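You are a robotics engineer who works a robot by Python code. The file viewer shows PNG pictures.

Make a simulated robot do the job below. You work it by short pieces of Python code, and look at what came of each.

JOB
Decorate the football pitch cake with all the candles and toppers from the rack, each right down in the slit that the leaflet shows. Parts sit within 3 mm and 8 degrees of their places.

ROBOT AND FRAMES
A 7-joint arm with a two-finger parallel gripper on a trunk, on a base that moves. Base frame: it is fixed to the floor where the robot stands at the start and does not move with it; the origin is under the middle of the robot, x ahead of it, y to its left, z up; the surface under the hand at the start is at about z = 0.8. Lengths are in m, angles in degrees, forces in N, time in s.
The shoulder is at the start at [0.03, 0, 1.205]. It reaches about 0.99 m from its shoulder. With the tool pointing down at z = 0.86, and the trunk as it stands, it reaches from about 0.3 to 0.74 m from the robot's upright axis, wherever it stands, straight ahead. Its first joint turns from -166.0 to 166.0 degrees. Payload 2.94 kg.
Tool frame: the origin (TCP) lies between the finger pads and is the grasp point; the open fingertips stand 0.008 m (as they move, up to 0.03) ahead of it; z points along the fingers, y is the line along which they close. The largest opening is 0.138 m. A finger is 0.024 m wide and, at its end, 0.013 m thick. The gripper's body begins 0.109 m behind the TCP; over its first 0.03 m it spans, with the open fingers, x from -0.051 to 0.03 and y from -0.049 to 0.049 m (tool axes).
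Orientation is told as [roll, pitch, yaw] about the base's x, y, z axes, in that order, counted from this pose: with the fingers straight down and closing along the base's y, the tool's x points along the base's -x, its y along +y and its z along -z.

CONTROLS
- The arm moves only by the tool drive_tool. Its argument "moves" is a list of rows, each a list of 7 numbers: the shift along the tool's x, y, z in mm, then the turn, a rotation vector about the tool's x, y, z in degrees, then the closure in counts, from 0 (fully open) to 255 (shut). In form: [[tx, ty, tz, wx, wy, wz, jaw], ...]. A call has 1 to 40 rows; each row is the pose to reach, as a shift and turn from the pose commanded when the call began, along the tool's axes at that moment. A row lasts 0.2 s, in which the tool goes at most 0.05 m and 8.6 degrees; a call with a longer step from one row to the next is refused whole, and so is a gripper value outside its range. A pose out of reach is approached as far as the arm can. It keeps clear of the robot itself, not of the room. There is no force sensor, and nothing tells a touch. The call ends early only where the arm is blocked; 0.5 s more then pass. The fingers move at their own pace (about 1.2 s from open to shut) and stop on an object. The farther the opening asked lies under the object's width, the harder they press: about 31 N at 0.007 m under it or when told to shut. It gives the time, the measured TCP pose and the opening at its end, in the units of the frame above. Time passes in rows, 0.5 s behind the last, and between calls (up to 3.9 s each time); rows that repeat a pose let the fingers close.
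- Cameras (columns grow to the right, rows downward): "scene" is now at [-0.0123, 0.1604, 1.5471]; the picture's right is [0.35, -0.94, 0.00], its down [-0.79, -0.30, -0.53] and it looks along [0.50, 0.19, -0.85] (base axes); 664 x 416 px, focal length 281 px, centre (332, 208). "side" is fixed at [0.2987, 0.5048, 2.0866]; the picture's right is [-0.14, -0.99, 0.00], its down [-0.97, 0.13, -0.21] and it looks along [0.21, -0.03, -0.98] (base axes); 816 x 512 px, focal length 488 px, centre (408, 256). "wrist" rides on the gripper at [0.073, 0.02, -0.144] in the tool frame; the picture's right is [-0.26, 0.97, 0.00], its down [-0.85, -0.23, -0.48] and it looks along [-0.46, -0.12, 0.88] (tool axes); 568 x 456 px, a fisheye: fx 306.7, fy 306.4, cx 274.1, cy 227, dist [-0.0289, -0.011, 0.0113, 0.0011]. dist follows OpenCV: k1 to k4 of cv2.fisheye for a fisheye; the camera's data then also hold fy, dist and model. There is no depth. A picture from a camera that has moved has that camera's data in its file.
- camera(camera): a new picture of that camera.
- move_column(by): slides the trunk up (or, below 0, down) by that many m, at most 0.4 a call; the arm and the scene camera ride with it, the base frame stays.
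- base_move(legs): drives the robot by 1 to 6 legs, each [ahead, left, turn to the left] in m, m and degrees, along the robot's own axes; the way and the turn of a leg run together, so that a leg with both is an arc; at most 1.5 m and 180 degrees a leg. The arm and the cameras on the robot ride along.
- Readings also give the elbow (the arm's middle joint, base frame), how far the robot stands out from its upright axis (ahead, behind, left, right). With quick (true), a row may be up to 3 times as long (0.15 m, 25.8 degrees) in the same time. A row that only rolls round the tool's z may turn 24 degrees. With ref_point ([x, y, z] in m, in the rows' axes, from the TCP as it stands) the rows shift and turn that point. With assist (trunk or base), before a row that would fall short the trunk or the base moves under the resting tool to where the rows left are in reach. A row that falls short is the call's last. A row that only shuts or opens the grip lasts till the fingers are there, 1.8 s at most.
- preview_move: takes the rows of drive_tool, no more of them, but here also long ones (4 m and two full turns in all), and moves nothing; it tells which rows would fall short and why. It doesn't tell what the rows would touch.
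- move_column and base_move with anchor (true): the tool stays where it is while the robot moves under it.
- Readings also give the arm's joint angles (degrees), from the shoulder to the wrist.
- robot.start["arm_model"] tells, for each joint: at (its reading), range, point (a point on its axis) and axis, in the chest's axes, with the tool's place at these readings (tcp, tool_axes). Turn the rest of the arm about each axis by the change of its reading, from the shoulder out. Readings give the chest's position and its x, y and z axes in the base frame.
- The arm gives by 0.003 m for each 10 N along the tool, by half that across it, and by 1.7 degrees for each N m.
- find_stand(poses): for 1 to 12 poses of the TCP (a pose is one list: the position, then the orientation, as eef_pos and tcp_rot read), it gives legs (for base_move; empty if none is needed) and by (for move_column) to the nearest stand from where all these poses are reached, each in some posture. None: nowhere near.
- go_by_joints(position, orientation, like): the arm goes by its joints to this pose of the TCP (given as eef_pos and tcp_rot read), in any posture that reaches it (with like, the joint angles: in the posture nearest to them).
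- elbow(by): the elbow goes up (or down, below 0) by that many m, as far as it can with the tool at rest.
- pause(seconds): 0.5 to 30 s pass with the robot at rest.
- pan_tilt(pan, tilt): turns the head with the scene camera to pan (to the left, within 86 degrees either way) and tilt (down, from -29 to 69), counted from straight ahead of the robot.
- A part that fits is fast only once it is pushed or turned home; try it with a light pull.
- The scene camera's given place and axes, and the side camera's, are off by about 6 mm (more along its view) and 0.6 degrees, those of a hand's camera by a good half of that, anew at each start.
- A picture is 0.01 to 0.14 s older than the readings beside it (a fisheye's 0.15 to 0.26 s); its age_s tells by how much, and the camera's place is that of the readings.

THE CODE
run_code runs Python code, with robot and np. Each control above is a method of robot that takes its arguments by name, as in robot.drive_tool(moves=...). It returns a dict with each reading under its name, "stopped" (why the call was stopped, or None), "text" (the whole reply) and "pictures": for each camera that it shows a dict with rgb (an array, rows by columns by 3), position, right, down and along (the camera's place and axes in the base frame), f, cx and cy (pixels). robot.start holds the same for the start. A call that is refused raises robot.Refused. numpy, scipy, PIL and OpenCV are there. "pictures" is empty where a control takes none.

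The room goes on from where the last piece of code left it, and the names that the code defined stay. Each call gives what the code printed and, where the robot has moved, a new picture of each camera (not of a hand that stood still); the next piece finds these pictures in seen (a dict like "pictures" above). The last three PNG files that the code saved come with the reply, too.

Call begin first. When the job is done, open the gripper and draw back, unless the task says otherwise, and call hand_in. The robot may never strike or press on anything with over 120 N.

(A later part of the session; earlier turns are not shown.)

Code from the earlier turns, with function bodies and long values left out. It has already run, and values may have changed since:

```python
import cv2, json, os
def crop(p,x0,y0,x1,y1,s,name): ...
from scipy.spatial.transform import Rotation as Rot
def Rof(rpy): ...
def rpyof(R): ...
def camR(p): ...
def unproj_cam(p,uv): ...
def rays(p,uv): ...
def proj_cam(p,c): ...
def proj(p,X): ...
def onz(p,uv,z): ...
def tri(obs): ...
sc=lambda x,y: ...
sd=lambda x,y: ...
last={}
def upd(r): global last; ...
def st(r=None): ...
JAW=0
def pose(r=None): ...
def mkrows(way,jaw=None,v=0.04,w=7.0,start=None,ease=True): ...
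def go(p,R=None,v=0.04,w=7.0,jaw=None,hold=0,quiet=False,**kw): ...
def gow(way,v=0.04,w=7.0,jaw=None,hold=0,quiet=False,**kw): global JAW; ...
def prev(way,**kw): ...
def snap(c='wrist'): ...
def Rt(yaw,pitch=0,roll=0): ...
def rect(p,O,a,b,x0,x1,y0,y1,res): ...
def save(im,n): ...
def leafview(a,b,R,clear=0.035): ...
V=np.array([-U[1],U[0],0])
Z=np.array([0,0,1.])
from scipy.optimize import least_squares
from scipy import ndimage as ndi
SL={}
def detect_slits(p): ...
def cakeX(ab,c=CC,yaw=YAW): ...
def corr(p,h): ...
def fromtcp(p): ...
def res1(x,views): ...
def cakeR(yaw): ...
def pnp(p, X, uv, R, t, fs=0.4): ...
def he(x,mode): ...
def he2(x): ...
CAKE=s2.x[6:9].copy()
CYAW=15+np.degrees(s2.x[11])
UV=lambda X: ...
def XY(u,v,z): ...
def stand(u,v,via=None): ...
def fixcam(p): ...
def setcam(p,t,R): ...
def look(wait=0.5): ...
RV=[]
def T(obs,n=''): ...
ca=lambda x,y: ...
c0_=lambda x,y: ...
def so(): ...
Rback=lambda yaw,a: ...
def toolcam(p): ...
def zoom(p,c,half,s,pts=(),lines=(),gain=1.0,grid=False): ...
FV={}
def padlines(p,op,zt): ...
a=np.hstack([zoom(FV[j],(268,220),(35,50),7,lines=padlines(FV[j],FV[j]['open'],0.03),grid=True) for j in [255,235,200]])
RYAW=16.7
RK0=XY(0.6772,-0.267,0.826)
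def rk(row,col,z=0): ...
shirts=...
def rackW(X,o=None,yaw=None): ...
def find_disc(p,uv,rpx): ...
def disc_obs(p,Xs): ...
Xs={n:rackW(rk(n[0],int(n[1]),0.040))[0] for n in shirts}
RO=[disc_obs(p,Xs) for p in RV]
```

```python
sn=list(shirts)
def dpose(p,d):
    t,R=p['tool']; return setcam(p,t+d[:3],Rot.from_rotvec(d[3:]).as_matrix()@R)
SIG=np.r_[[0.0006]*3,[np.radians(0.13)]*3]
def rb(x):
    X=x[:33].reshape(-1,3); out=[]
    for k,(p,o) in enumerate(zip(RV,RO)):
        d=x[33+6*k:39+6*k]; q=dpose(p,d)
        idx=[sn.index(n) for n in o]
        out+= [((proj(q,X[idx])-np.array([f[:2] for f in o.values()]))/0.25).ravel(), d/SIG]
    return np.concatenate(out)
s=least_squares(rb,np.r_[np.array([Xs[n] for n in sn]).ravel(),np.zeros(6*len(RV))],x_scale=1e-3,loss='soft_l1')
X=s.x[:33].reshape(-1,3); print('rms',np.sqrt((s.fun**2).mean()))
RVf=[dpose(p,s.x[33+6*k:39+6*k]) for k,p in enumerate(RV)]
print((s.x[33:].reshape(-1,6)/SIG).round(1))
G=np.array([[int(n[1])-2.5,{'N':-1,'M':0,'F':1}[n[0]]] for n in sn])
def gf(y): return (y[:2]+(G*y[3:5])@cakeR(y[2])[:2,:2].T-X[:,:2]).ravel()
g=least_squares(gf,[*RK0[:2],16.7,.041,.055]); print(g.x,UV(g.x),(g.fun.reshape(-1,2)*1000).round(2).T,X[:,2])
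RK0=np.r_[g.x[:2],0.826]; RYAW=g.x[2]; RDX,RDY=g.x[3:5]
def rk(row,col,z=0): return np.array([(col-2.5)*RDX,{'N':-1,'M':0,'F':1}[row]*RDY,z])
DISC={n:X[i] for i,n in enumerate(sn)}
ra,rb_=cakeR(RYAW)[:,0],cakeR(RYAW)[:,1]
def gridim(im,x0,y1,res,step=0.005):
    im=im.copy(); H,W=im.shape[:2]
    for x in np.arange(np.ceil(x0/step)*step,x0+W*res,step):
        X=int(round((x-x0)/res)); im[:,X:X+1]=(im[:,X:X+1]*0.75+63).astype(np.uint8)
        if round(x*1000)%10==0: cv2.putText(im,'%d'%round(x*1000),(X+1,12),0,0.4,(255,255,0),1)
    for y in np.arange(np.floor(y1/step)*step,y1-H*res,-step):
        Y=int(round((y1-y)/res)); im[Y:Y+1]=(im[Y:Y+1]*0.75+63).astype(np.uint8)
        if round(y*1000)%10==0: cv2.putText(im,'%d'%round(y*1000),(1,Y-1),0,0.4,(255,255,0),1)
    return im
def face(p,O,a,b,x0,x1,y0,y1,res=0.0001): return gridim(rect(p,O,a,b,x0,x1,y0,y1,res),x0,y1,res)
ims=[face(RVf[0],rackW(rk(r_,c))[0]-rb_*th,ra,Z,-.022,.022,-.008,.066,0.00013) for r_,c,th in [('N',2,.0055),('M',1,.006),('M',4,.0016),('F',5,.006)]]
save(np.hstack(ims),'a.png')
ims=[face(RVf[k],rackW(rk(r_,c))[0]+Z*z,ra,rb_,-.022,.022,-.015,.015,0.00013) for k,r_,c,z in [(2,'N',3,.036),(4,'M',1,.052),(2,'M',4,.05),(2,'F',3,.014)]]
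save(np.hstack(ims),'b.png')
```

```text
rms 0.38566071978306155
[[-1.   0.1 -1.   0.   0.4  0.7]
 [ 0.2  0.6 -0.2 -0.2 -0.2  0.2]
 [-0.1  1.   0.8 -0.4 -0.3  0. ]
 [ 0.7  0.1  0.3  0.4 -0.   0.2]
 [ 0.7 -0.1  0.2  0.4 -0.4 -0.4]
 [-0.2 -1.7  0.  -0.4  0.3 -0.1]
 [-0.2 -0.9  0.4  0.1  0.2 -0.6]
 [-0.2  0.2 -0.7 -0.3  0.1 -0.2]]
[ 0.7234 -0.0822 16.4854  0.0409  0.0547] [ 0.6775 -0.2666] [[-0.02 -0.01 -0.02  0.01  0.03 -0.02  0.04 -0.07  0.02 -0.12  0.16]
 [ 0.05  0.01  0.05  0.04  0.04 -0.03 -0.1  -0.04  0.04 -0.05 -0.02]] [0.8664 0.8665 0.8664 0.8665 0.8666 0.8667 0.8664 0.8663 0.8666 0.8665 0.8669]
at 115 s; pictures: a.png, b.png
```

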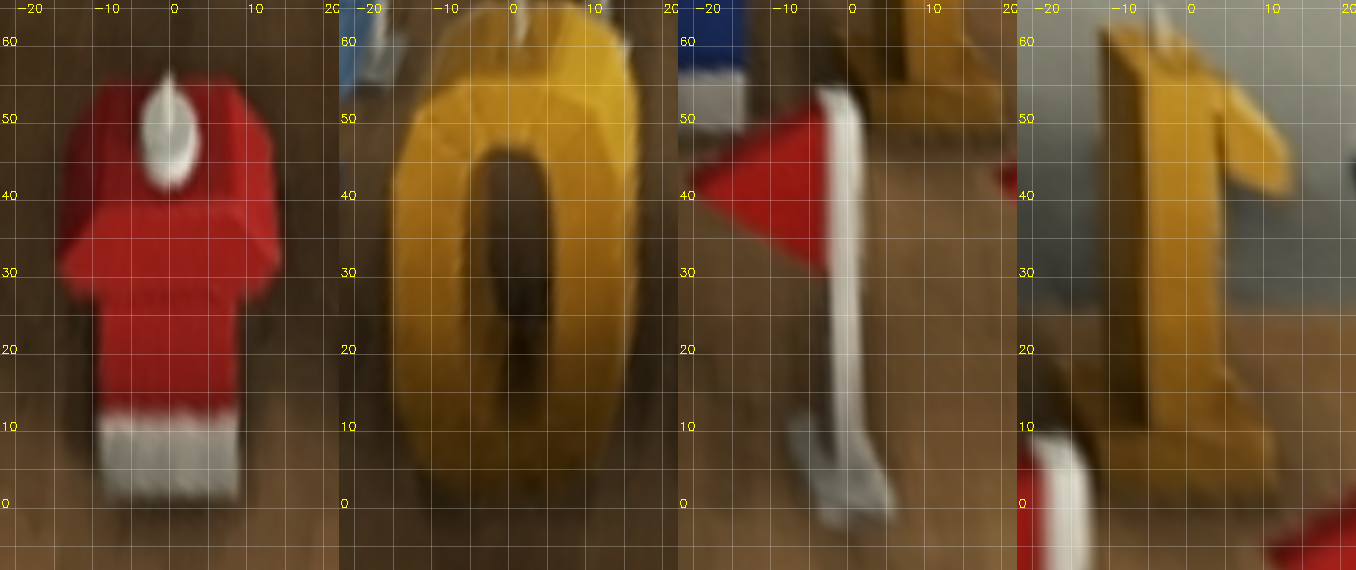

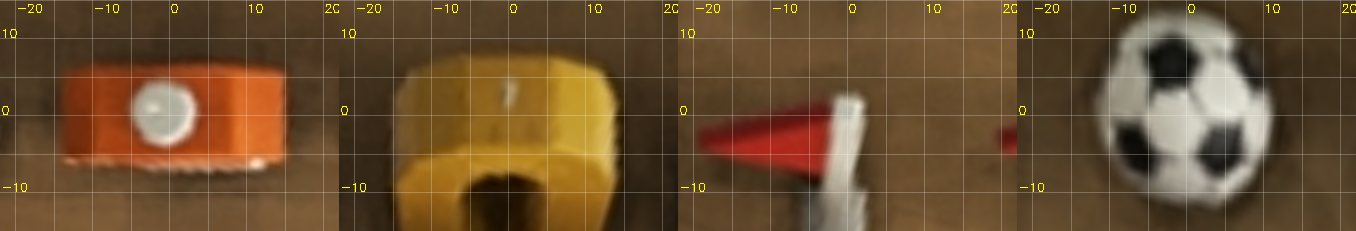

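```python
RK0[2]=0.8265
EST=None
def setest(t,R):
    global EST; EST=(np.array(t,float),np.array(R))
def mv(way,jaw=None,v=0.04,w=7.0,hold=1,quiet=True,**kw):
    """move through absolute poses, relative to my estimate EST of the present pose"""
    global JAW
    if jaw is not None: JAW=jaw
    rows=mkrows(way,v=v,w=w,start=EST); rows+=[rows[-1]]*hold
    assert len(rows)<=40,len(rows)
    r=upd(robot.drive_tool(moves=rows,**kw)); setest(*way[-1][:2])
    e=EST[0]-pose()[0]
    if r['stopped'] or np.linalg.norm(e)>0.004: print('!! off',(e*1000).round(1),r['stopped'])
    if not quiet: st()
    return r
def grip(j,n=1):
    global JAW; JAW=j
    r=upd(robot.drive_tool(moves=[[0,0,0,0,0,0,int(j)]]*n)); return r['opening']
RACKSLIT={}   # emptied slits
def find_dark(p,X,ax,size,rel=0.55):
    """dark rectangle centred near X; ax: 2 unit axes; size: its full sizes"""
    cs=np.array([[1,1],[1,-1],[-1,-1],[-1,1]])*np.array(size)/2
    poly=proj(p,X+cs@ax); uv=proj(p,X)[0]; A0=cv2.contourArea(poly.astype(np.float32))
    h=int(np.abs(poly-uv).max()+8); x0,y0=int(round(uv[0]))-h,int(round(uv[1]))-h
    if x0<0 or y0<0 or x0+2*h+1>568 or y0+2*h+1>456: return None
    g=p['rgb'][y0:y0+2*h+1,x0:x0+2*h+1].astype(float); g=0.6*g[...,0]+0.4*g[...,1]
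    # template: dark rectangle, brighter rim
    S_=8; big=np.zeros(((2*h+1)*S_,)*2,np.uint8); rim=big.copy()
    tp=lambda q:np.round((q-[x0,y0]+.5)*S_-.5).astype(np.int32)
    cv2.fillPoly(big,[tp(poly)],255); cv2.fillPoly(rim,[tp(proj(p,X+(cs+np.sign(cs)*0.0014)@ax))],255)
    t=cv2.resize(big,(2*h+1,)*2,interpolation=cv2.INTER_AREA)/255.; m=cv2.resize(rim,(2*h+1,)*2,interpolation=cv2.INTER_AREA)/255.>0.4
    t=ndi.gaussian_filter(t,0.6); yy,xx=np.nonzero(m); tv=t[m]-t[m].mean(); tv/=np.linalg.norm(tv)
    def ncc(d):
        v=ndi.map_coordinates(g,[yy+d[1],xx+d[0]],order=1,mode='nearest'); v=v-v.mean(); return -(v@tv)/(np.linalg.norm(v)+1e-6)
    c=max(((ncc((dx,dy)),dx,dy) for dx in range(-5,6) for dy in range(-5,6)))
    from scipy.optimize import minimize
    gs=ndi.spline_filter(g,3)
    def ncc3(d):
        v=ndi.map_coordinates(gs,[yy+d[1],xx+d[0]],order=3,prefilter=False,mode='nearest'); v=v-v.mean(); return (v@tv)/(np.linalg.norm(v)+1e-6)
    o=minimize(ncc3,c[1:],method='Nelder-Mead',options=dict(xatol=0.02,fatol=1e-4,initial_simplex=np.array(c[1:])+np.array([[0,0],[.5,0],[0,.5]])))
    return uv[0]+o.x[0],uv[1]+o.x[1],-o.fun
def solve_pose(p,Xw,uv,sig,prior=SIG):
    Xw=np.array(Xw);uv=np.array(uv);sig=np.array(sig)[:,None]; wts=np.ones(len(Xw)); d=np.zeros(6)
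    for it in range(6):
        f=lambda d:np.r_[((proj(dpose(p,d),Xw)-uv)/sig*wts[:,None]).ravel(),d/prior]
        d=least_squares(f,d,x_scale=1e-3).x
        r=np.linalg.norm(proj(dpose(p,d),Xw)-uv,axis=1)/sig[:,0]
        wts=1/np.sqrt(1+(r/max(1.5,6-1.5*it))**2)**(1 if it<3 else 1.5)
    return dpose(p,d),d,r*sig[:,0]
RSZ=(0.008,0.004)
def loc_rack(p,skip=(),verbose=True):
    q=p
    for it in range(2):
        Xw=[];uv=[];sg=[];nm=[]
        for n,f in disc_obs(q,{n:X for n,X in DISC.items() if n not in skip}).items(): Xw.append(DISC[n]);uv.append(f[:2]);sg.append(0.25);nm.append(n)
        for n,X in RACKSLIT.items():
            f=find_dark(q,X,np.array([ra,rb_]),RSZ)
            if f and f[2]>0.8: Xw.append(X);uv.append(f[:2]);sg.append(0.25);nm.append('s'+n)
        q,d,r=solve_pose(p,Xw,uv,sg,SIG*[2,2,1,1,1,1.5])
    if verbose: print('  rack fix: n=%d med %.2f bad %s d'%(len(r),np.median(r),[(nm[i],round(r[i],1)) for i in np.where(r>0.8)[0]]),(d[:3]*1000).round(1),np.degrees(d[3:]).round(2))
    q['uv']=np.array(uv); setest(*q['tool']); return q
def err(t,R,frame):
    e=frame.T@(EST[0]-t)*1000; a=frame.T@Rot.from_matrix(EST[1]@R.T).as_rotvec(degrees=True)
    print('  err mm',e.round(2),'deg',a.round(2)); return e,a
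ZT=0.029
RR=Rt(RYAW+90); FR=cakeR(RYAW)
setest(*look(0)['tool'])
base=rackW(rk('M',1))[0]
hov=base+Z*(0.072+ZT)
mv([(EST[0]+Z*0.01,RR),(hov+Z*0.02,RR),(hov,RR,0.01)],jaw=205,hold=2)
for i in range(3):
    q=loc_rack(look()); e,a=err(hov,RR,FR)
    if i<2: mv([(hov,RR)])
save(zoom(q,(268,190),(110,130),4,pts=[(q['uv'],(0,255,0))]),'a.png'); st()
```

```text
rack fix: n=9 med 0.14 bad [] d [ 0.5 -0.2  0.2] [ 0.01 -0.05 -0.17]
  err mm [ 0.59 -1.23 -0.8 ] deg [ 0.13  0.09 -0.19]
  rack fix: n=9 med 0.11 bad [] d [ 0.3 -0.7  0.2] [ 0.   -0.03 -0.11]
  err mm [0.18 0.53 0.4 ] deg [ 0.11  0.09 -0.16]
  rack fix: n=9 med 0.12 bad [] d [ 0.2 -1.   0.7] [-0.02 -0.03  0.03]
  err mm [ 0.12  0.35 -0.71] deg [-0.25 -0.07  0.34]
t 119.8 pos [0.7059, -0.0223, 0.9262] rot [0.3, 0.0, 106.9] open 0.0269 q [-4.7, 54.2, 2.0, 73.8, -2.1, 52.3, -84.6] base [0.111, -0.2491, 15.2] chest [0.1092, -0.2497, 1.2044] stop None
at 120 s; pictures: scene, wrist, side, a.png
```

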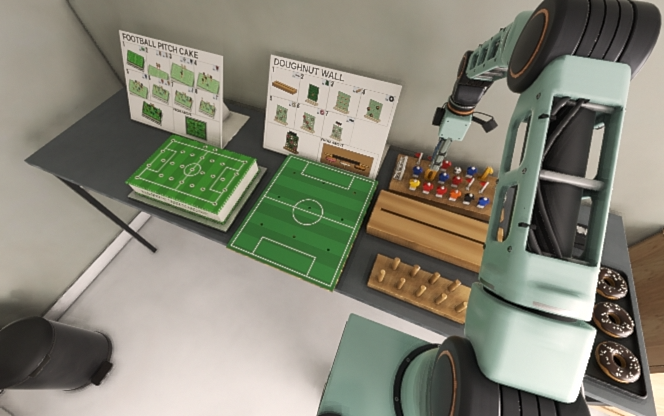

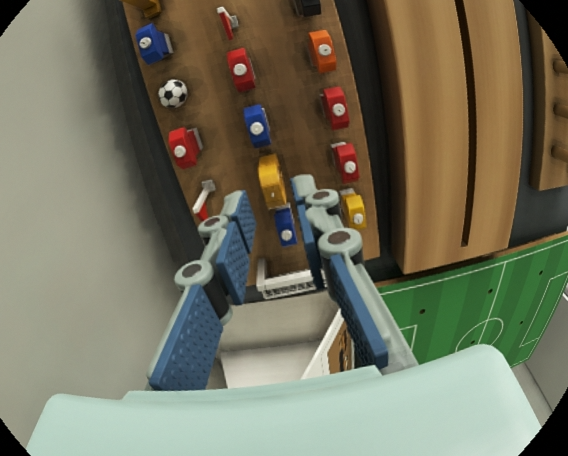

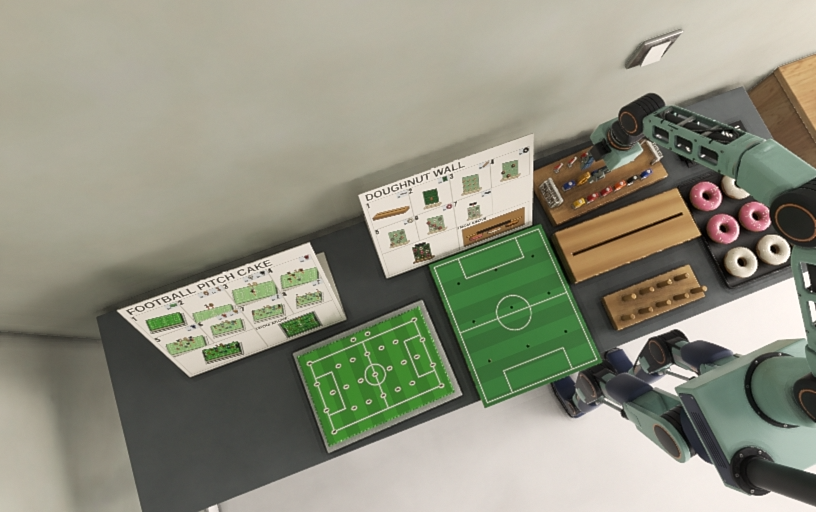

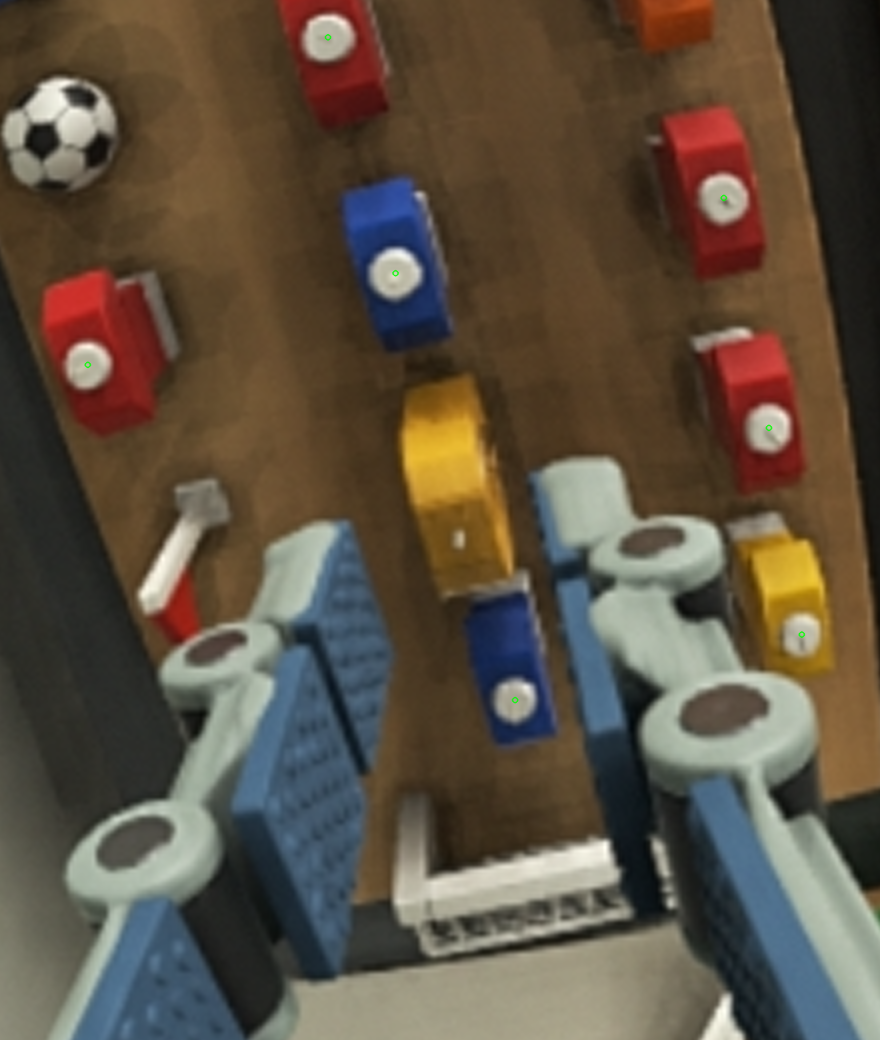

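```python
def meas(tag):
    q=loc_rack(look(),verbose=False); print(tag,end=''); return err(hov,RR,FR)
meas('rest')
for i in range(3): grip(205,2); meas('null')
for d in [(0,0,0.001),(0,0,0.001),(0,0,-0.001),(0,0,-0.001),(0,0.0005,0),(0,0.0005,0),(0,-0.0005,0),(0,-0.0005,0),(0.001,0,0),(-0.001,0,0)]:
    mv([(EST[0]+FR@np.array(d),EST[1])]); meas(str(d))
```

```text
rest  err mm [ 0.15  0.32 -0.69] deg [-0.25 -0.08  0.34]
null  err mm [ 0.16  0.33 -0.68] deg [-0.25 -0.08  0.33]
null  err mm [ 0.16  0.33 -0.66] deg [-0.25 -0.09  0.33]
null  err mm [ 0.16  0.33 -0.7 ] deg [-0.25 -0.08  0.34]
(0, 0, 0.001)  err mm [0.13 0.46 0.21] deg [-0.35 -0.11  0.33]
(0, 0, 0.001)  err mm [0.16 0.43 1.85] deg [-0.3  -0.08  0.31]
(0, 0, -0.001)  err mm [0.26 0.47 0.76] deg [-0.34 -0.03  0.34]
(0, 0, -0.001)  err mm [0.26 0.47 0.78] deg [-0.34 -0.03  0.33]
(0, 0.0005, 0)  err mm [ 0.19  0.48 -0.33] deg [-0.38 -0.06  0.34]
(0, 0.0005, 0)  err mm [ 0.19  0.48 -0.32] deg [-0.38 -0.06  0.34]
(0, -0.0005, 0)  err mm [ 0.19  0.47 -0.31] deg [-0.38 -0.06  0.34]
(0, -0.0005, 0)  err mm [ 0.53 -0.39 -0.22] deg [-0.36 -0.06  0.32]
(0.001, 0, 0)  err mm [ 1.46 -0.16 -0.24] deg [-0.31 -0.08  0.33]
(-0.001, 0, 0)  err mm [ 0.53 -0.45 -0.21] deg [-0.31 -0.07  0.31]
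at 134 s; pictures: scene, wrist, side
```

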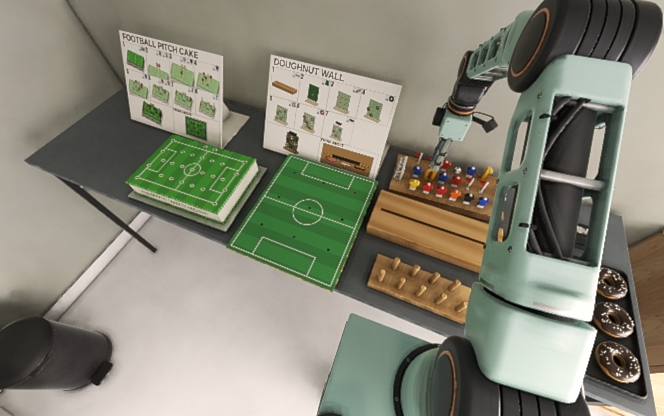

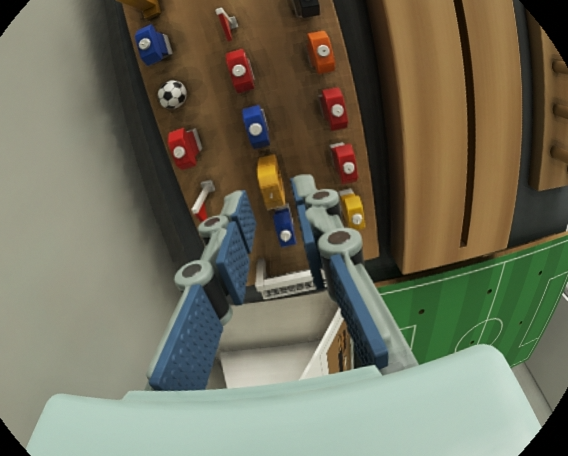

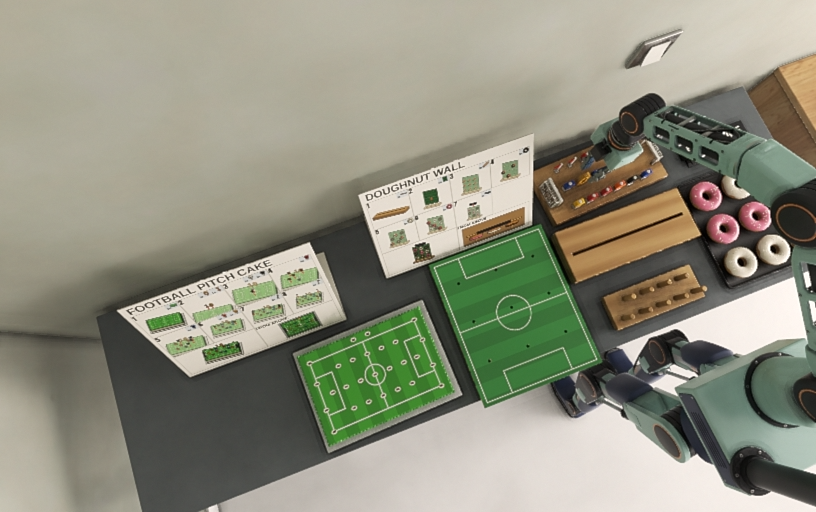

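```python
def step_to(t,R,loc,frame,v=0.006,g=1.0,**kw):
    R2=Rot.from_rotvec(Rot.from_matrix(R@EST[1].T).as_rotvec()*0.6).as_matrix()@EST[1]
    mv([(t,R2,v)],hold=1)
    q=loc(look(),**kw); e,a=err(t,R,frame); return q,e,a
for h in [0.055,0.040,0.030]:
    q,e,a=step_to(base+Z*(h+ZT),RR,loc_rack,FR)
q_pre=q
save(zoom(q,(268,200),(70,80),6,pts=[(q['uv'],(0,255,0))]),'a.png'); st()
```

```text
rack fix: n=8 med 0.08 bad [] d [ 0.2 -0.4 -0.1] [ 0.   -0.03  0.  ]
  err mm [-0.48  0.21  0.02] deg [-0.27 -0.03  0.34]
  rack fix: n=9 med 0.15 bad [] d [ 0.7 -0.4 -0.2] [-0.05 -0.03 -0.06]
  err mm [0.51 0.28 0.08] deg [ 0.11  0.04 -0.19]
  rack fix: n=9 med 0.17 bad [] d [ 0.7 -0.3  0.1] [-0.06 -0.05 -0.08]
  err mm [-0.49 -0.18 -0.09] deg [ 0.12  0.06 -0.18]
t 137.7 pos [0.7048, -0.0227, 0.8862] rot [-0.1, -0.2, 106.4] open 0.0269 q [-5.7, 57.8, 0.3, 74.1, -0.2, 47.9, -85.2] base [0.111, -0.2491, 15.2] chest [0.1102, -0.2484, 1.2029] stop None
at 138 s; pictures: scene, wrist, side, a.png
```

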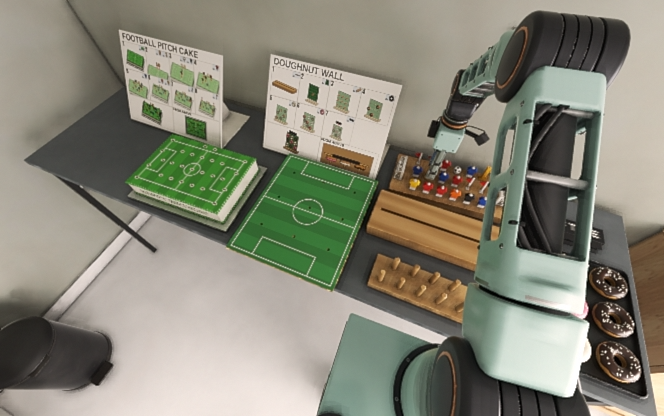

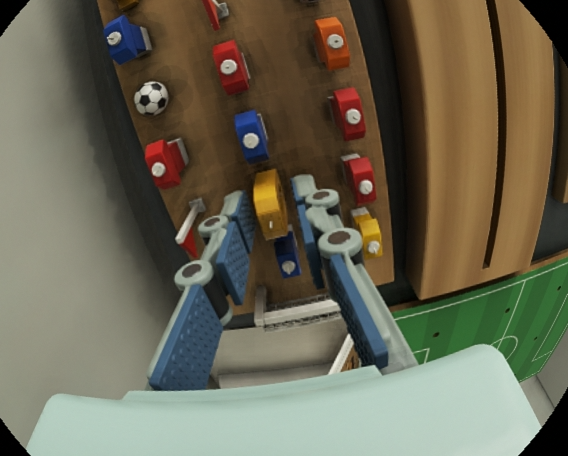

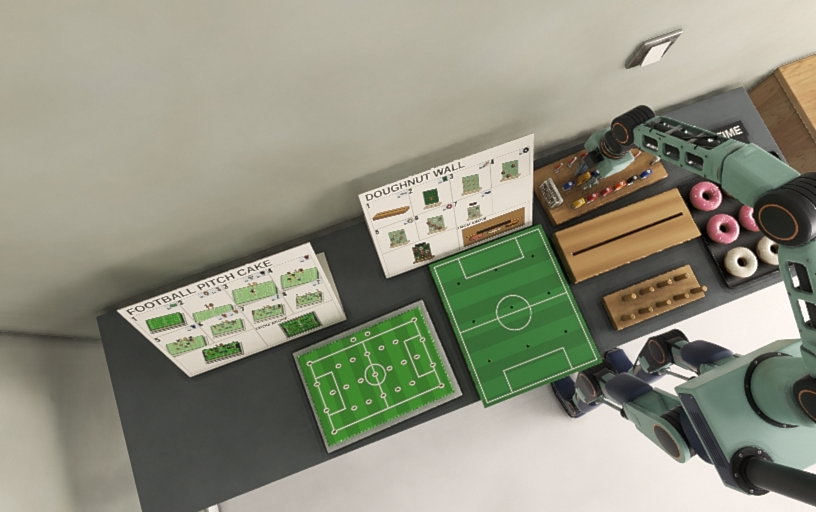

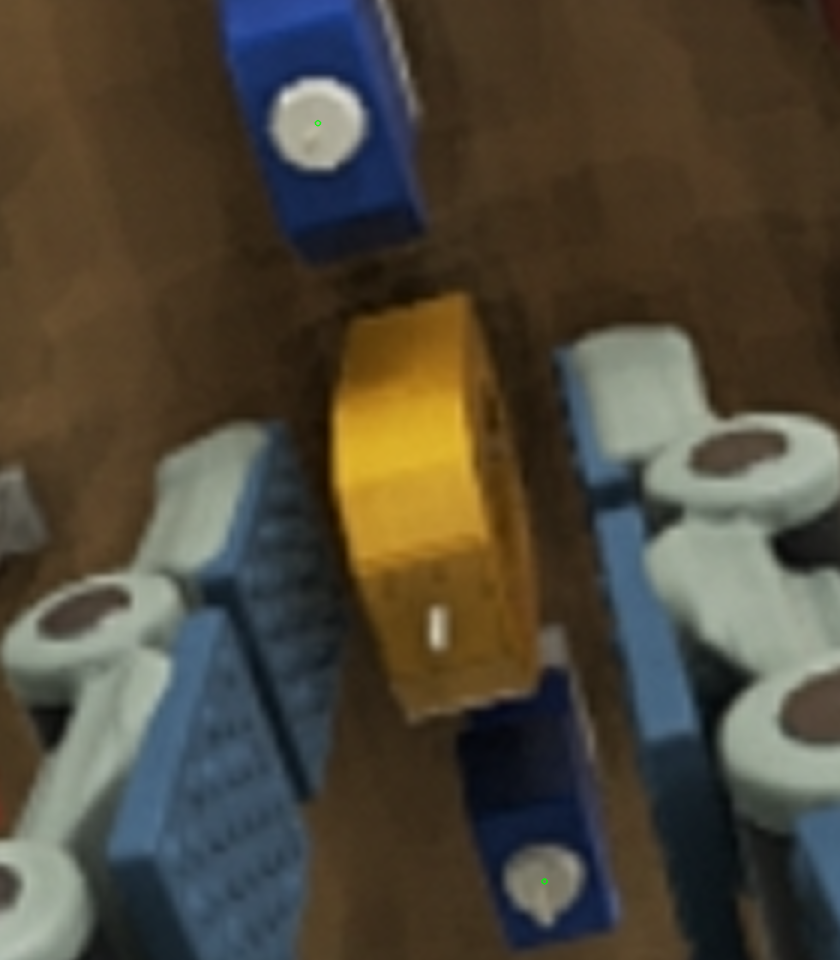

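```python
print(grip(226),grip(236),grip(255,2))
q_g=loc_rack(look()); err(base+Z*(0.03+ZT),RR,FR)
def in_tool(q,X,Rp):
    t,R=q['tool']; return R.T@(X-t),R.T@Rp
HELD=in_tool(q_g,base,FR); print(HELD[0]*1000)
qs=[q_pre,q_g]
for dz in [0.004,0.008,0.012]:
    t=EST[0].copy(); t[:2]=q_g['tool'][0][:2]
    mv([(t+Z*dz,EST[1],0.004)]); qs.append(loc_rack(look())); err(*q_g['tool'],FR); print(last['opening'])
save(np.hstack([zoom(q,(270,205),(28,50),5) for q in qs]),'a.png')
```

```text
0.0158 0.012 0.012
  rack fix: n=8 med 0.11 bad [] d [ 0.8 -0.4  0.2] [-0.06 -0.06 -0.08]
  err mm [-0.44 -0.19 -0.05] deg [ 0.13  0.05 -0.18]
[ 0.4977 -0.0611 58.947 ]
  rack fix: n=8 med 0.14 bad [] d [-0.2 -0.8  0.3] [-0.09 -0.06 -0.04]
  err mm [-0.    0.09  4.09] deg [0.02 0.01 0.02]
0.012
  rack fix: n=8 med 0.13 bad [] d [ 0.4 -0.2  0.2] [-0.03 -0.05 -0.02]
  err mm [ 0.07  0.1  12.4 ] deg [-0.    0.08  0.01]
0.012
  rack fix: n=8 med 0.07 bad [] d [ 0.2 -0.9  0.2] [-0.02 -0.01 -0.  ]
  err mm [ 0.12  0.01 24.11] deg [0.   0.07 0.04]
0.012
at 145 s; pictures: scene, wrist, side, a.png
```

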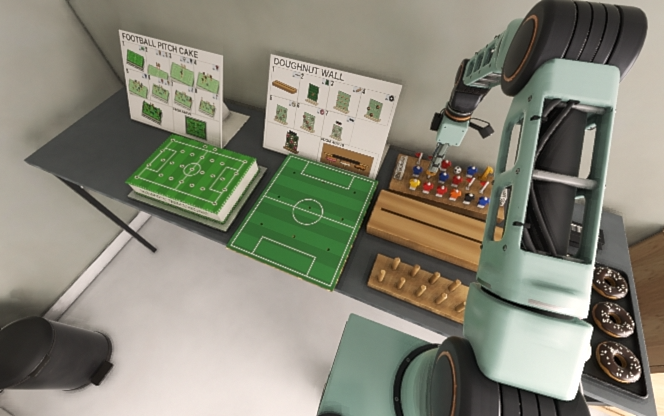

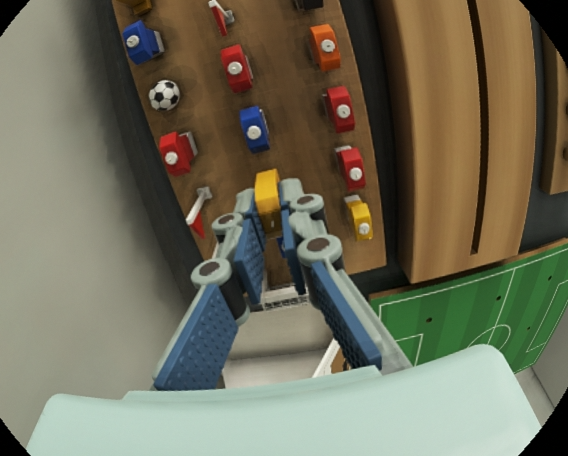

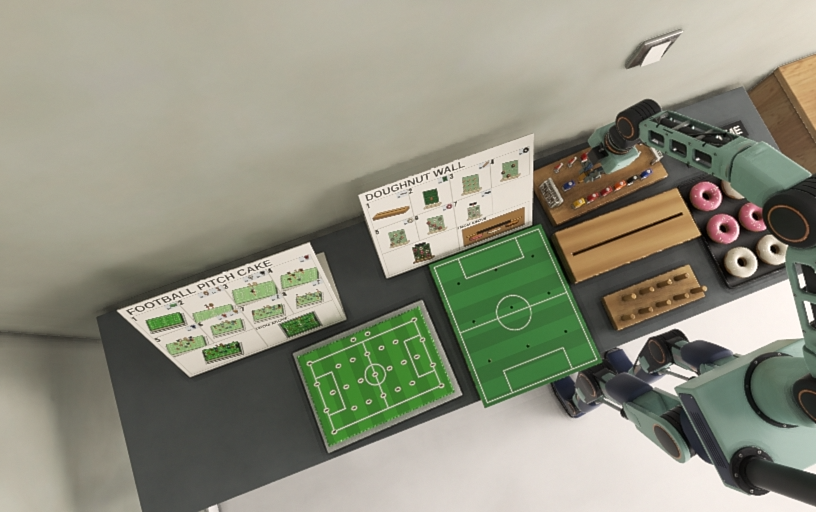

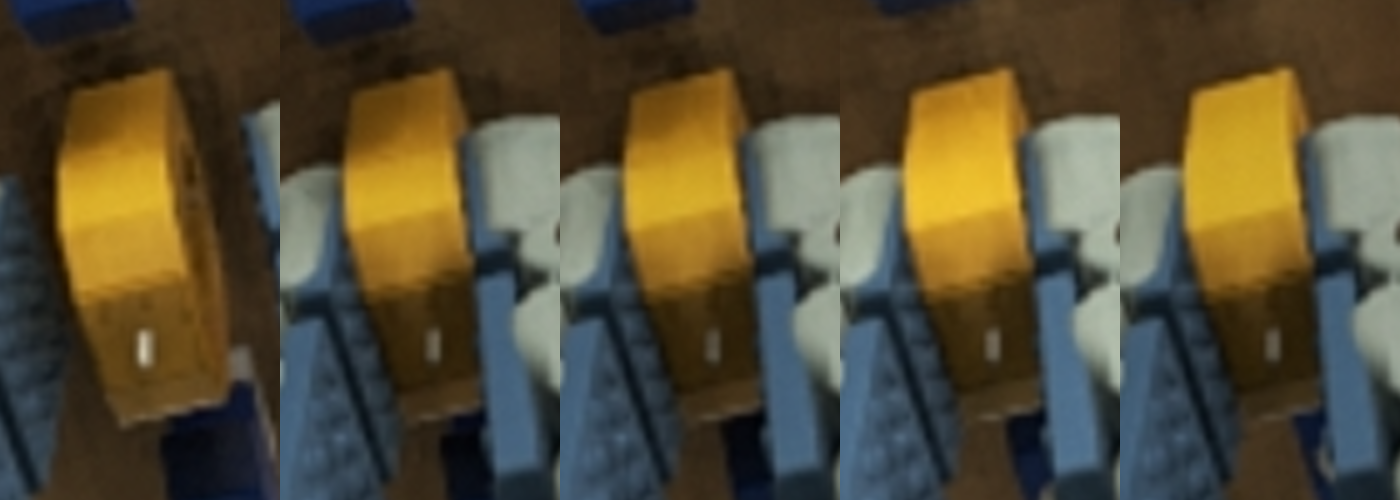

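```python
GY=0.00055
HELD=(np.array([HELD[0][0],GY,HELD[0][2]]),HELD[1]); q_ref=qs[-1]
mv([(EST[0]+Z*0.01,EST[1],0.005),(EST[0]+Z*0.055,RR,0.015)])
mv([(EST[0]+ra*(-0.06),RR,0.02)])
q=loc_rack(look())
save(face(q,base,ra,rb_,-.015,.015,-.01,.01,0.00005),'a.png')
print(find_dark(q,base,np.array([ra,rb_]),RSZ),proj(q,base))
sp=snap('scene'); print(sp['position'],UV(sp['position']))
```

```text
rack fix: n=6 med 0.05 bad [] d [ 0.3 -0.7  0.1] [-0.02 -0.02  0.01]
(np.float64(253.88217363648164), np.float64(95.00757770975386), np.float64(0.936669904626851)) [[254.2421  94.6983]]
[ 0.0576 -0.0972  1.5465] [ 0.0305 -0.1088]
at 147 s; pictures: scene, wrist, side, a.png
```

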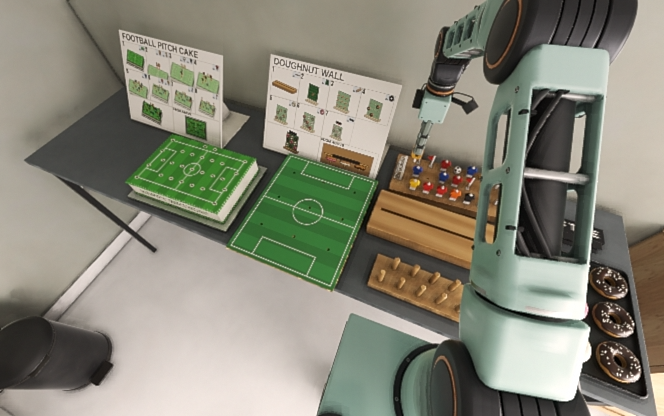

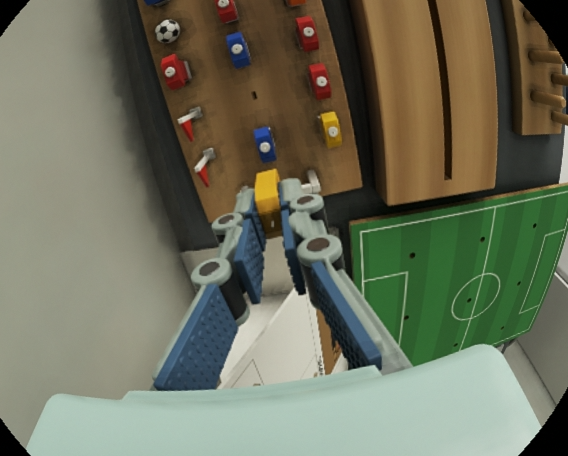

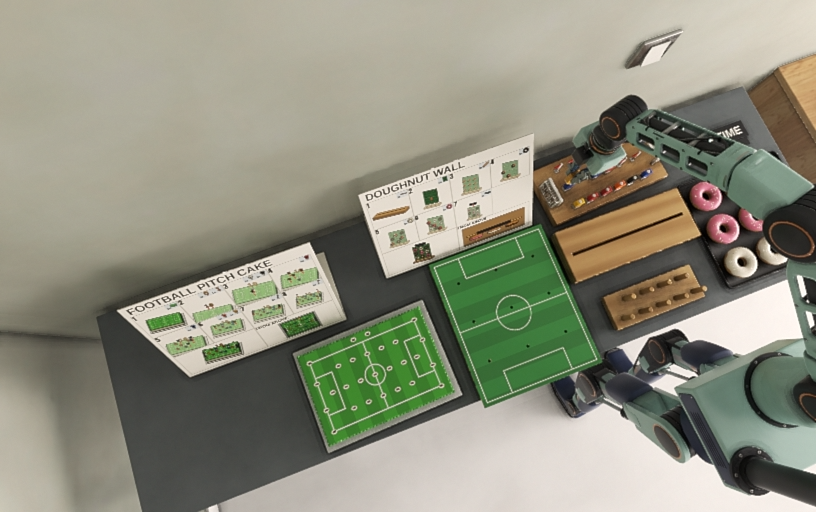

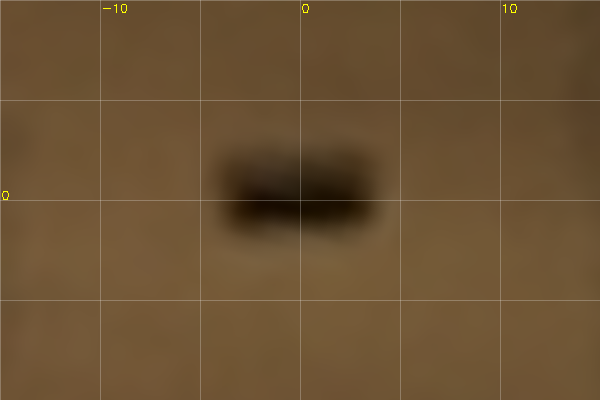

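```python
RACKSLIT['M1']=base.copy()
mv([(XY(0.56,-0.2,1.05),RR)])
Rs=Rot.from_rotvec(V*np.radians(-25)).as_matrix()@Rt(105)
tgt=XY(0.27,-0.11,1.47)
way=[(XY(0.45,-0.2,1.3),Rt(105)),(tgt,Rt(105))]
_=prev(way)
```

```text
every row is in reach
at 149 s; pictures: scene, wrist, side
```

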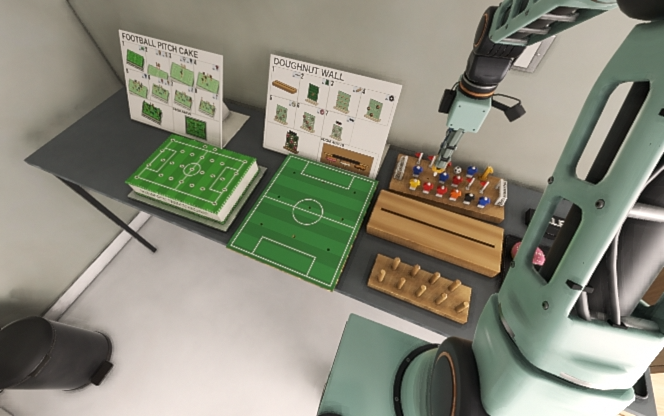

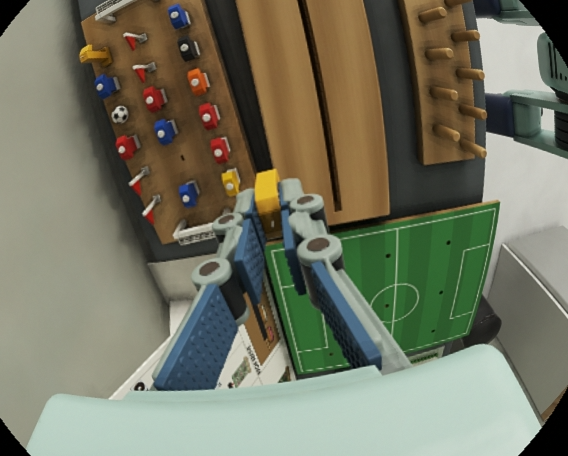

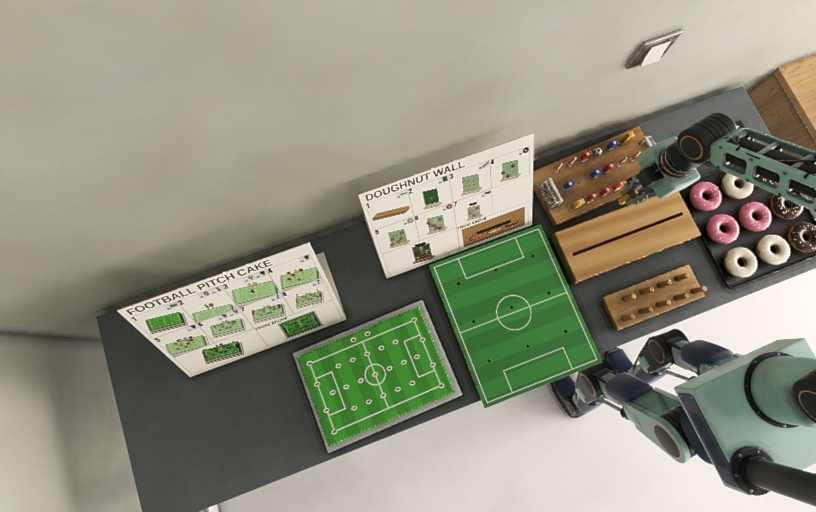

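```python
mv([(XY(0.45,-0.2,1.3),Rt(105)),(XY(0.26,-0.11,1.50),Rt(105))],quiet=False)
upd(robot.pan_tilt(pan=0,tilt=25)); upd(robot.pause(seconds=0.5))
sp=snap('scene'); t,R=pose(); B=t+R@HELD[0]; print(np.linalg.norm(B-sp['position']))
a=face(sp,B,R@HELD[1][:,0],Z,-.03,.03,-.035,.045,0.0001)
mv([(XY(0.26,-0.11,1.50),Rt(15))]); upd(robot.pause(seconds=0.5))
sp2=snap('scene'); t,R=pose(); B=t+R@HELD[0]
b=face(sp2,B,R@HELD[1][:,1],Z,-.03,.03,-.035,.045,0.0001)
save(np.hstack([a,b]),'a.png')
```

```text
!! off [-25.1   3.4  27.8] None
t 152.4 pos [0.3047, -0.0424, 1.4722] rot [-0.2, -0.2, 104.9] open 0.012 q [-34.8, -12.3, 0.0, 76.9, 0.1, 115.2, -54.9] base [0.111, -0.2491, 15.2] chest [0.1103, -0.2481, 1.2053] stop None
0.28996099217103405
!! off [-26.2   2.1  26.6] None
at 158 s; pictures: scene, wrist, side, a.png
```

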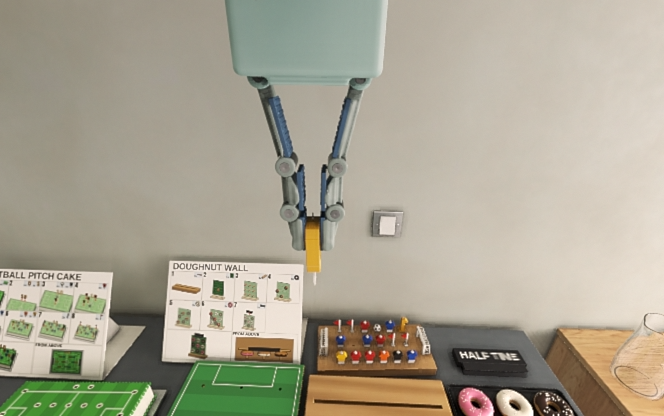

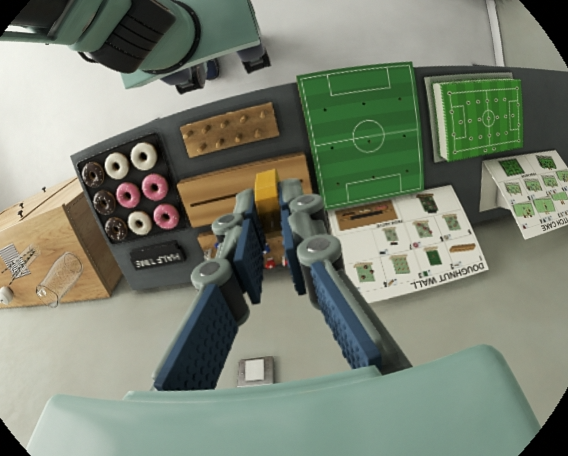

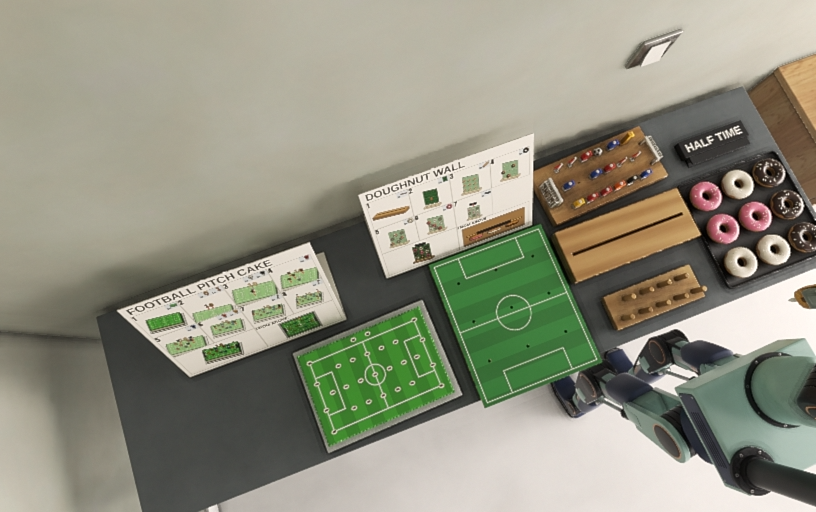

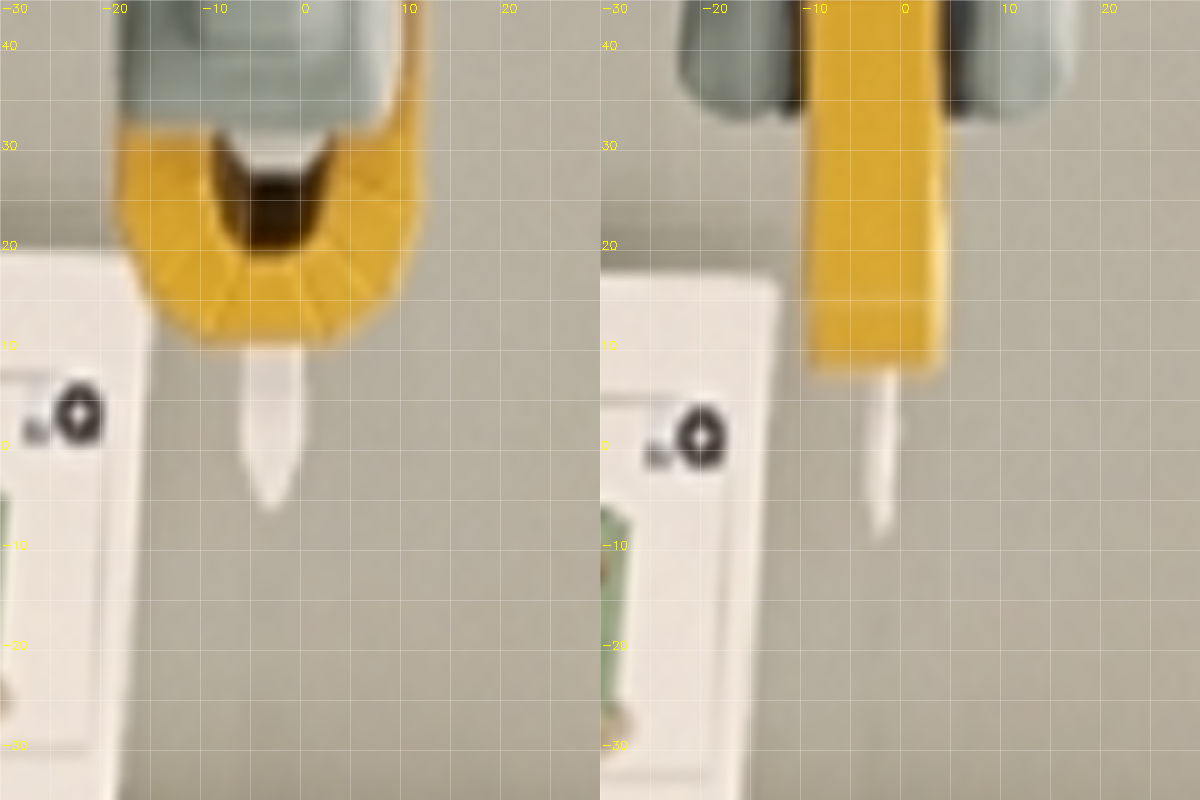

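```python
FC=cakeR(CYAW); ca_,cb_=FC[:,0],FC[:,1]
def cakeW(X): return CAKE+np.atleast_2d(X)@FC.T
CS={n:cakeW([*SL[n],0])[0] for n in SL}
USED={}; CDISC={}
def rest():
    upd(robot.pause(seconds=0.5)); setest(*fixcam(snap())['tool'])
def base_uv(): return UV(np.array(last['robot x, y, heading']))
def boxhit(o,X,c,R,half):
    """does the segment o->X pass through the box"""
    a=R.T@(o-c); d=R.T@(X-o); d=np.where(abs(d)<1e-9,1e-9,d)
    t1=(-half-a)/d; t2=(half-a)/d
    return max(np.minimum(t1,t2).max(),0)<min(np.maximum(t1,t2).min(),1)
def hidden(q,X,boxes,m=0.003):
    o=q['position']; t,R=q['tool']; op=q['open']/2; zt=0.029 if op<0.03 else 0.025
    B=[(t+R@np.array([0,s*(op+0.007),zt-0.018]),R,np.array([.013,.008,.018])) for s in(-1,1)]
    B+=[(t+R@np.array([0,s*(op+0.014),zt-0.06]),R,np.array([.016,.014,.03])) for s in(-1,1)]
    B+=[(t+R@np.array([0,0,-0.10]),R,np.array([.02,.05+op,.035]))]
    return any(boxhit(o,X,c,Rr,h+m) for c,Rr,h in B+boxes)
HBOX=None
def loc_cake(p,verbose=True,wide=1):
    q=p
    for it in range(2):
        boxes=list(USED.values())
        if HBOX is not None:
            t,R=q['tool']; boxes=boxes+[(t+R@HBOX[0],R,HBOX[1])]
        Xw=[];uv=[];sg=[];nm=[]
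        for n,X in CS.items():
            if n in USED or hidden(q,X,boxes): continue
            f=find_dark(q,X,np.array([ca_,cb_]),RSZ)
            if f and f[2]>0.85: Xw.append(X);uv.append(f[:2]);sg.append(0.15);nm.append(n)
        for n,f in disc_obs(q,{n:X for n,X in CDISC.items() if not hidden(q,X,[b for b in boxes if b is not USED[n]])}).items():
            Xw.append(CDISC[n]);uv.append(f[:2]);sg.append(0.35);nm.append('d'+n)
        q,d,r=solve_pose(p,Xw,uv,sg,SIG*[2,2,1.5,1,1,1.5])
    if verbose: print('  cake fix: n=%d med %.2f bad %s d'%(len(r),np.median(r),[(nm[i],round(float(r[i]),1)) for i in np.where(r>0.7)[0]]),(d[:3]*1000).round(1),np.degrees(d[3:]).round(2))
    q['uv']=np.array(uv); q['nm']=nm; setest(*q['tool']); return q
def tool_for(X,Rp,held=None):
    h,Rh=held or HELD; R=Rp@Rh.T; return X-R@h,R
FLIP=Rot.from_euler('z',180,degrees=True).as_matrix()
rest(); b=base_uv()
mv([(XY(b[0]+0.42,b[1]+0.05,1.3),Rt(15)),(XY(b[0]+0.48,b[1],1.10),Rt(15))]); rest()
mv([(XY(b[0]+0.48,b[1],1.10),Rt(-75))],w=15,quiet=False)
upd(robot.pan_tilt(pan=-15,tilt=55))
stand(-0.06,0.45,via=[(-0.02,-0.2)]); rest()
HBOX=(np.array([0,GY,0.04]),np.array([.016,.007,.04]))
t,R=tool_for(CS['k0']+Z*0.05,FC@FLIP); print(rpyof(R))
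mv([(t+Z*0.06,R),(t,R,0.02)],quiet=False)
q=loc_cake(look()); err(t,R,FC)
save(np.hstack([zoom(q,(284,180),(180,180),2.5,pts=[(q['uv'],(255,0,0))]),zoom(q_ref,(270,205),(25,50),9),zoom(q,(270,205),(25,50),9)]),'a.png')
```

```text
t 164.1 pos [0.575, -0.1241, 1.1016] rot [0.0, 0.0, -75.1] open 0.012 q [-27.5, 20.0, -33.3, 106.1, 12.9, 57.6, 79.1] base [0.111, -0.2491, 15.2] chest [0.1103, -0.2492, 1.203] stop None
stand [-0.0597  0.449 ] 14.9 None
[ -0.1288  -0.0537 -75.1954]
t 174.6 pos [0.3756, 0.5914, 0.9797] rot [0.0, 0.0, -75.1] open 0.012 q [-20.9, 43.3, -26.2, 90.5, 22.6, 51.6, 76.9] base [-0.1739, 0.4183, 14.9] chest [-0.1732, 0.4182, 1.2049] stop None
  cake fix: n=17 med 0.12 bad [] d [-0.8 -0.3  0.6] [-0.05 -0.08 -0.09]
  err mm [0.31 0.29 0.28] deg [ 0.12 -0.   -0.03]
at 175 s; pictures: scene, wrist, side, a.png
```

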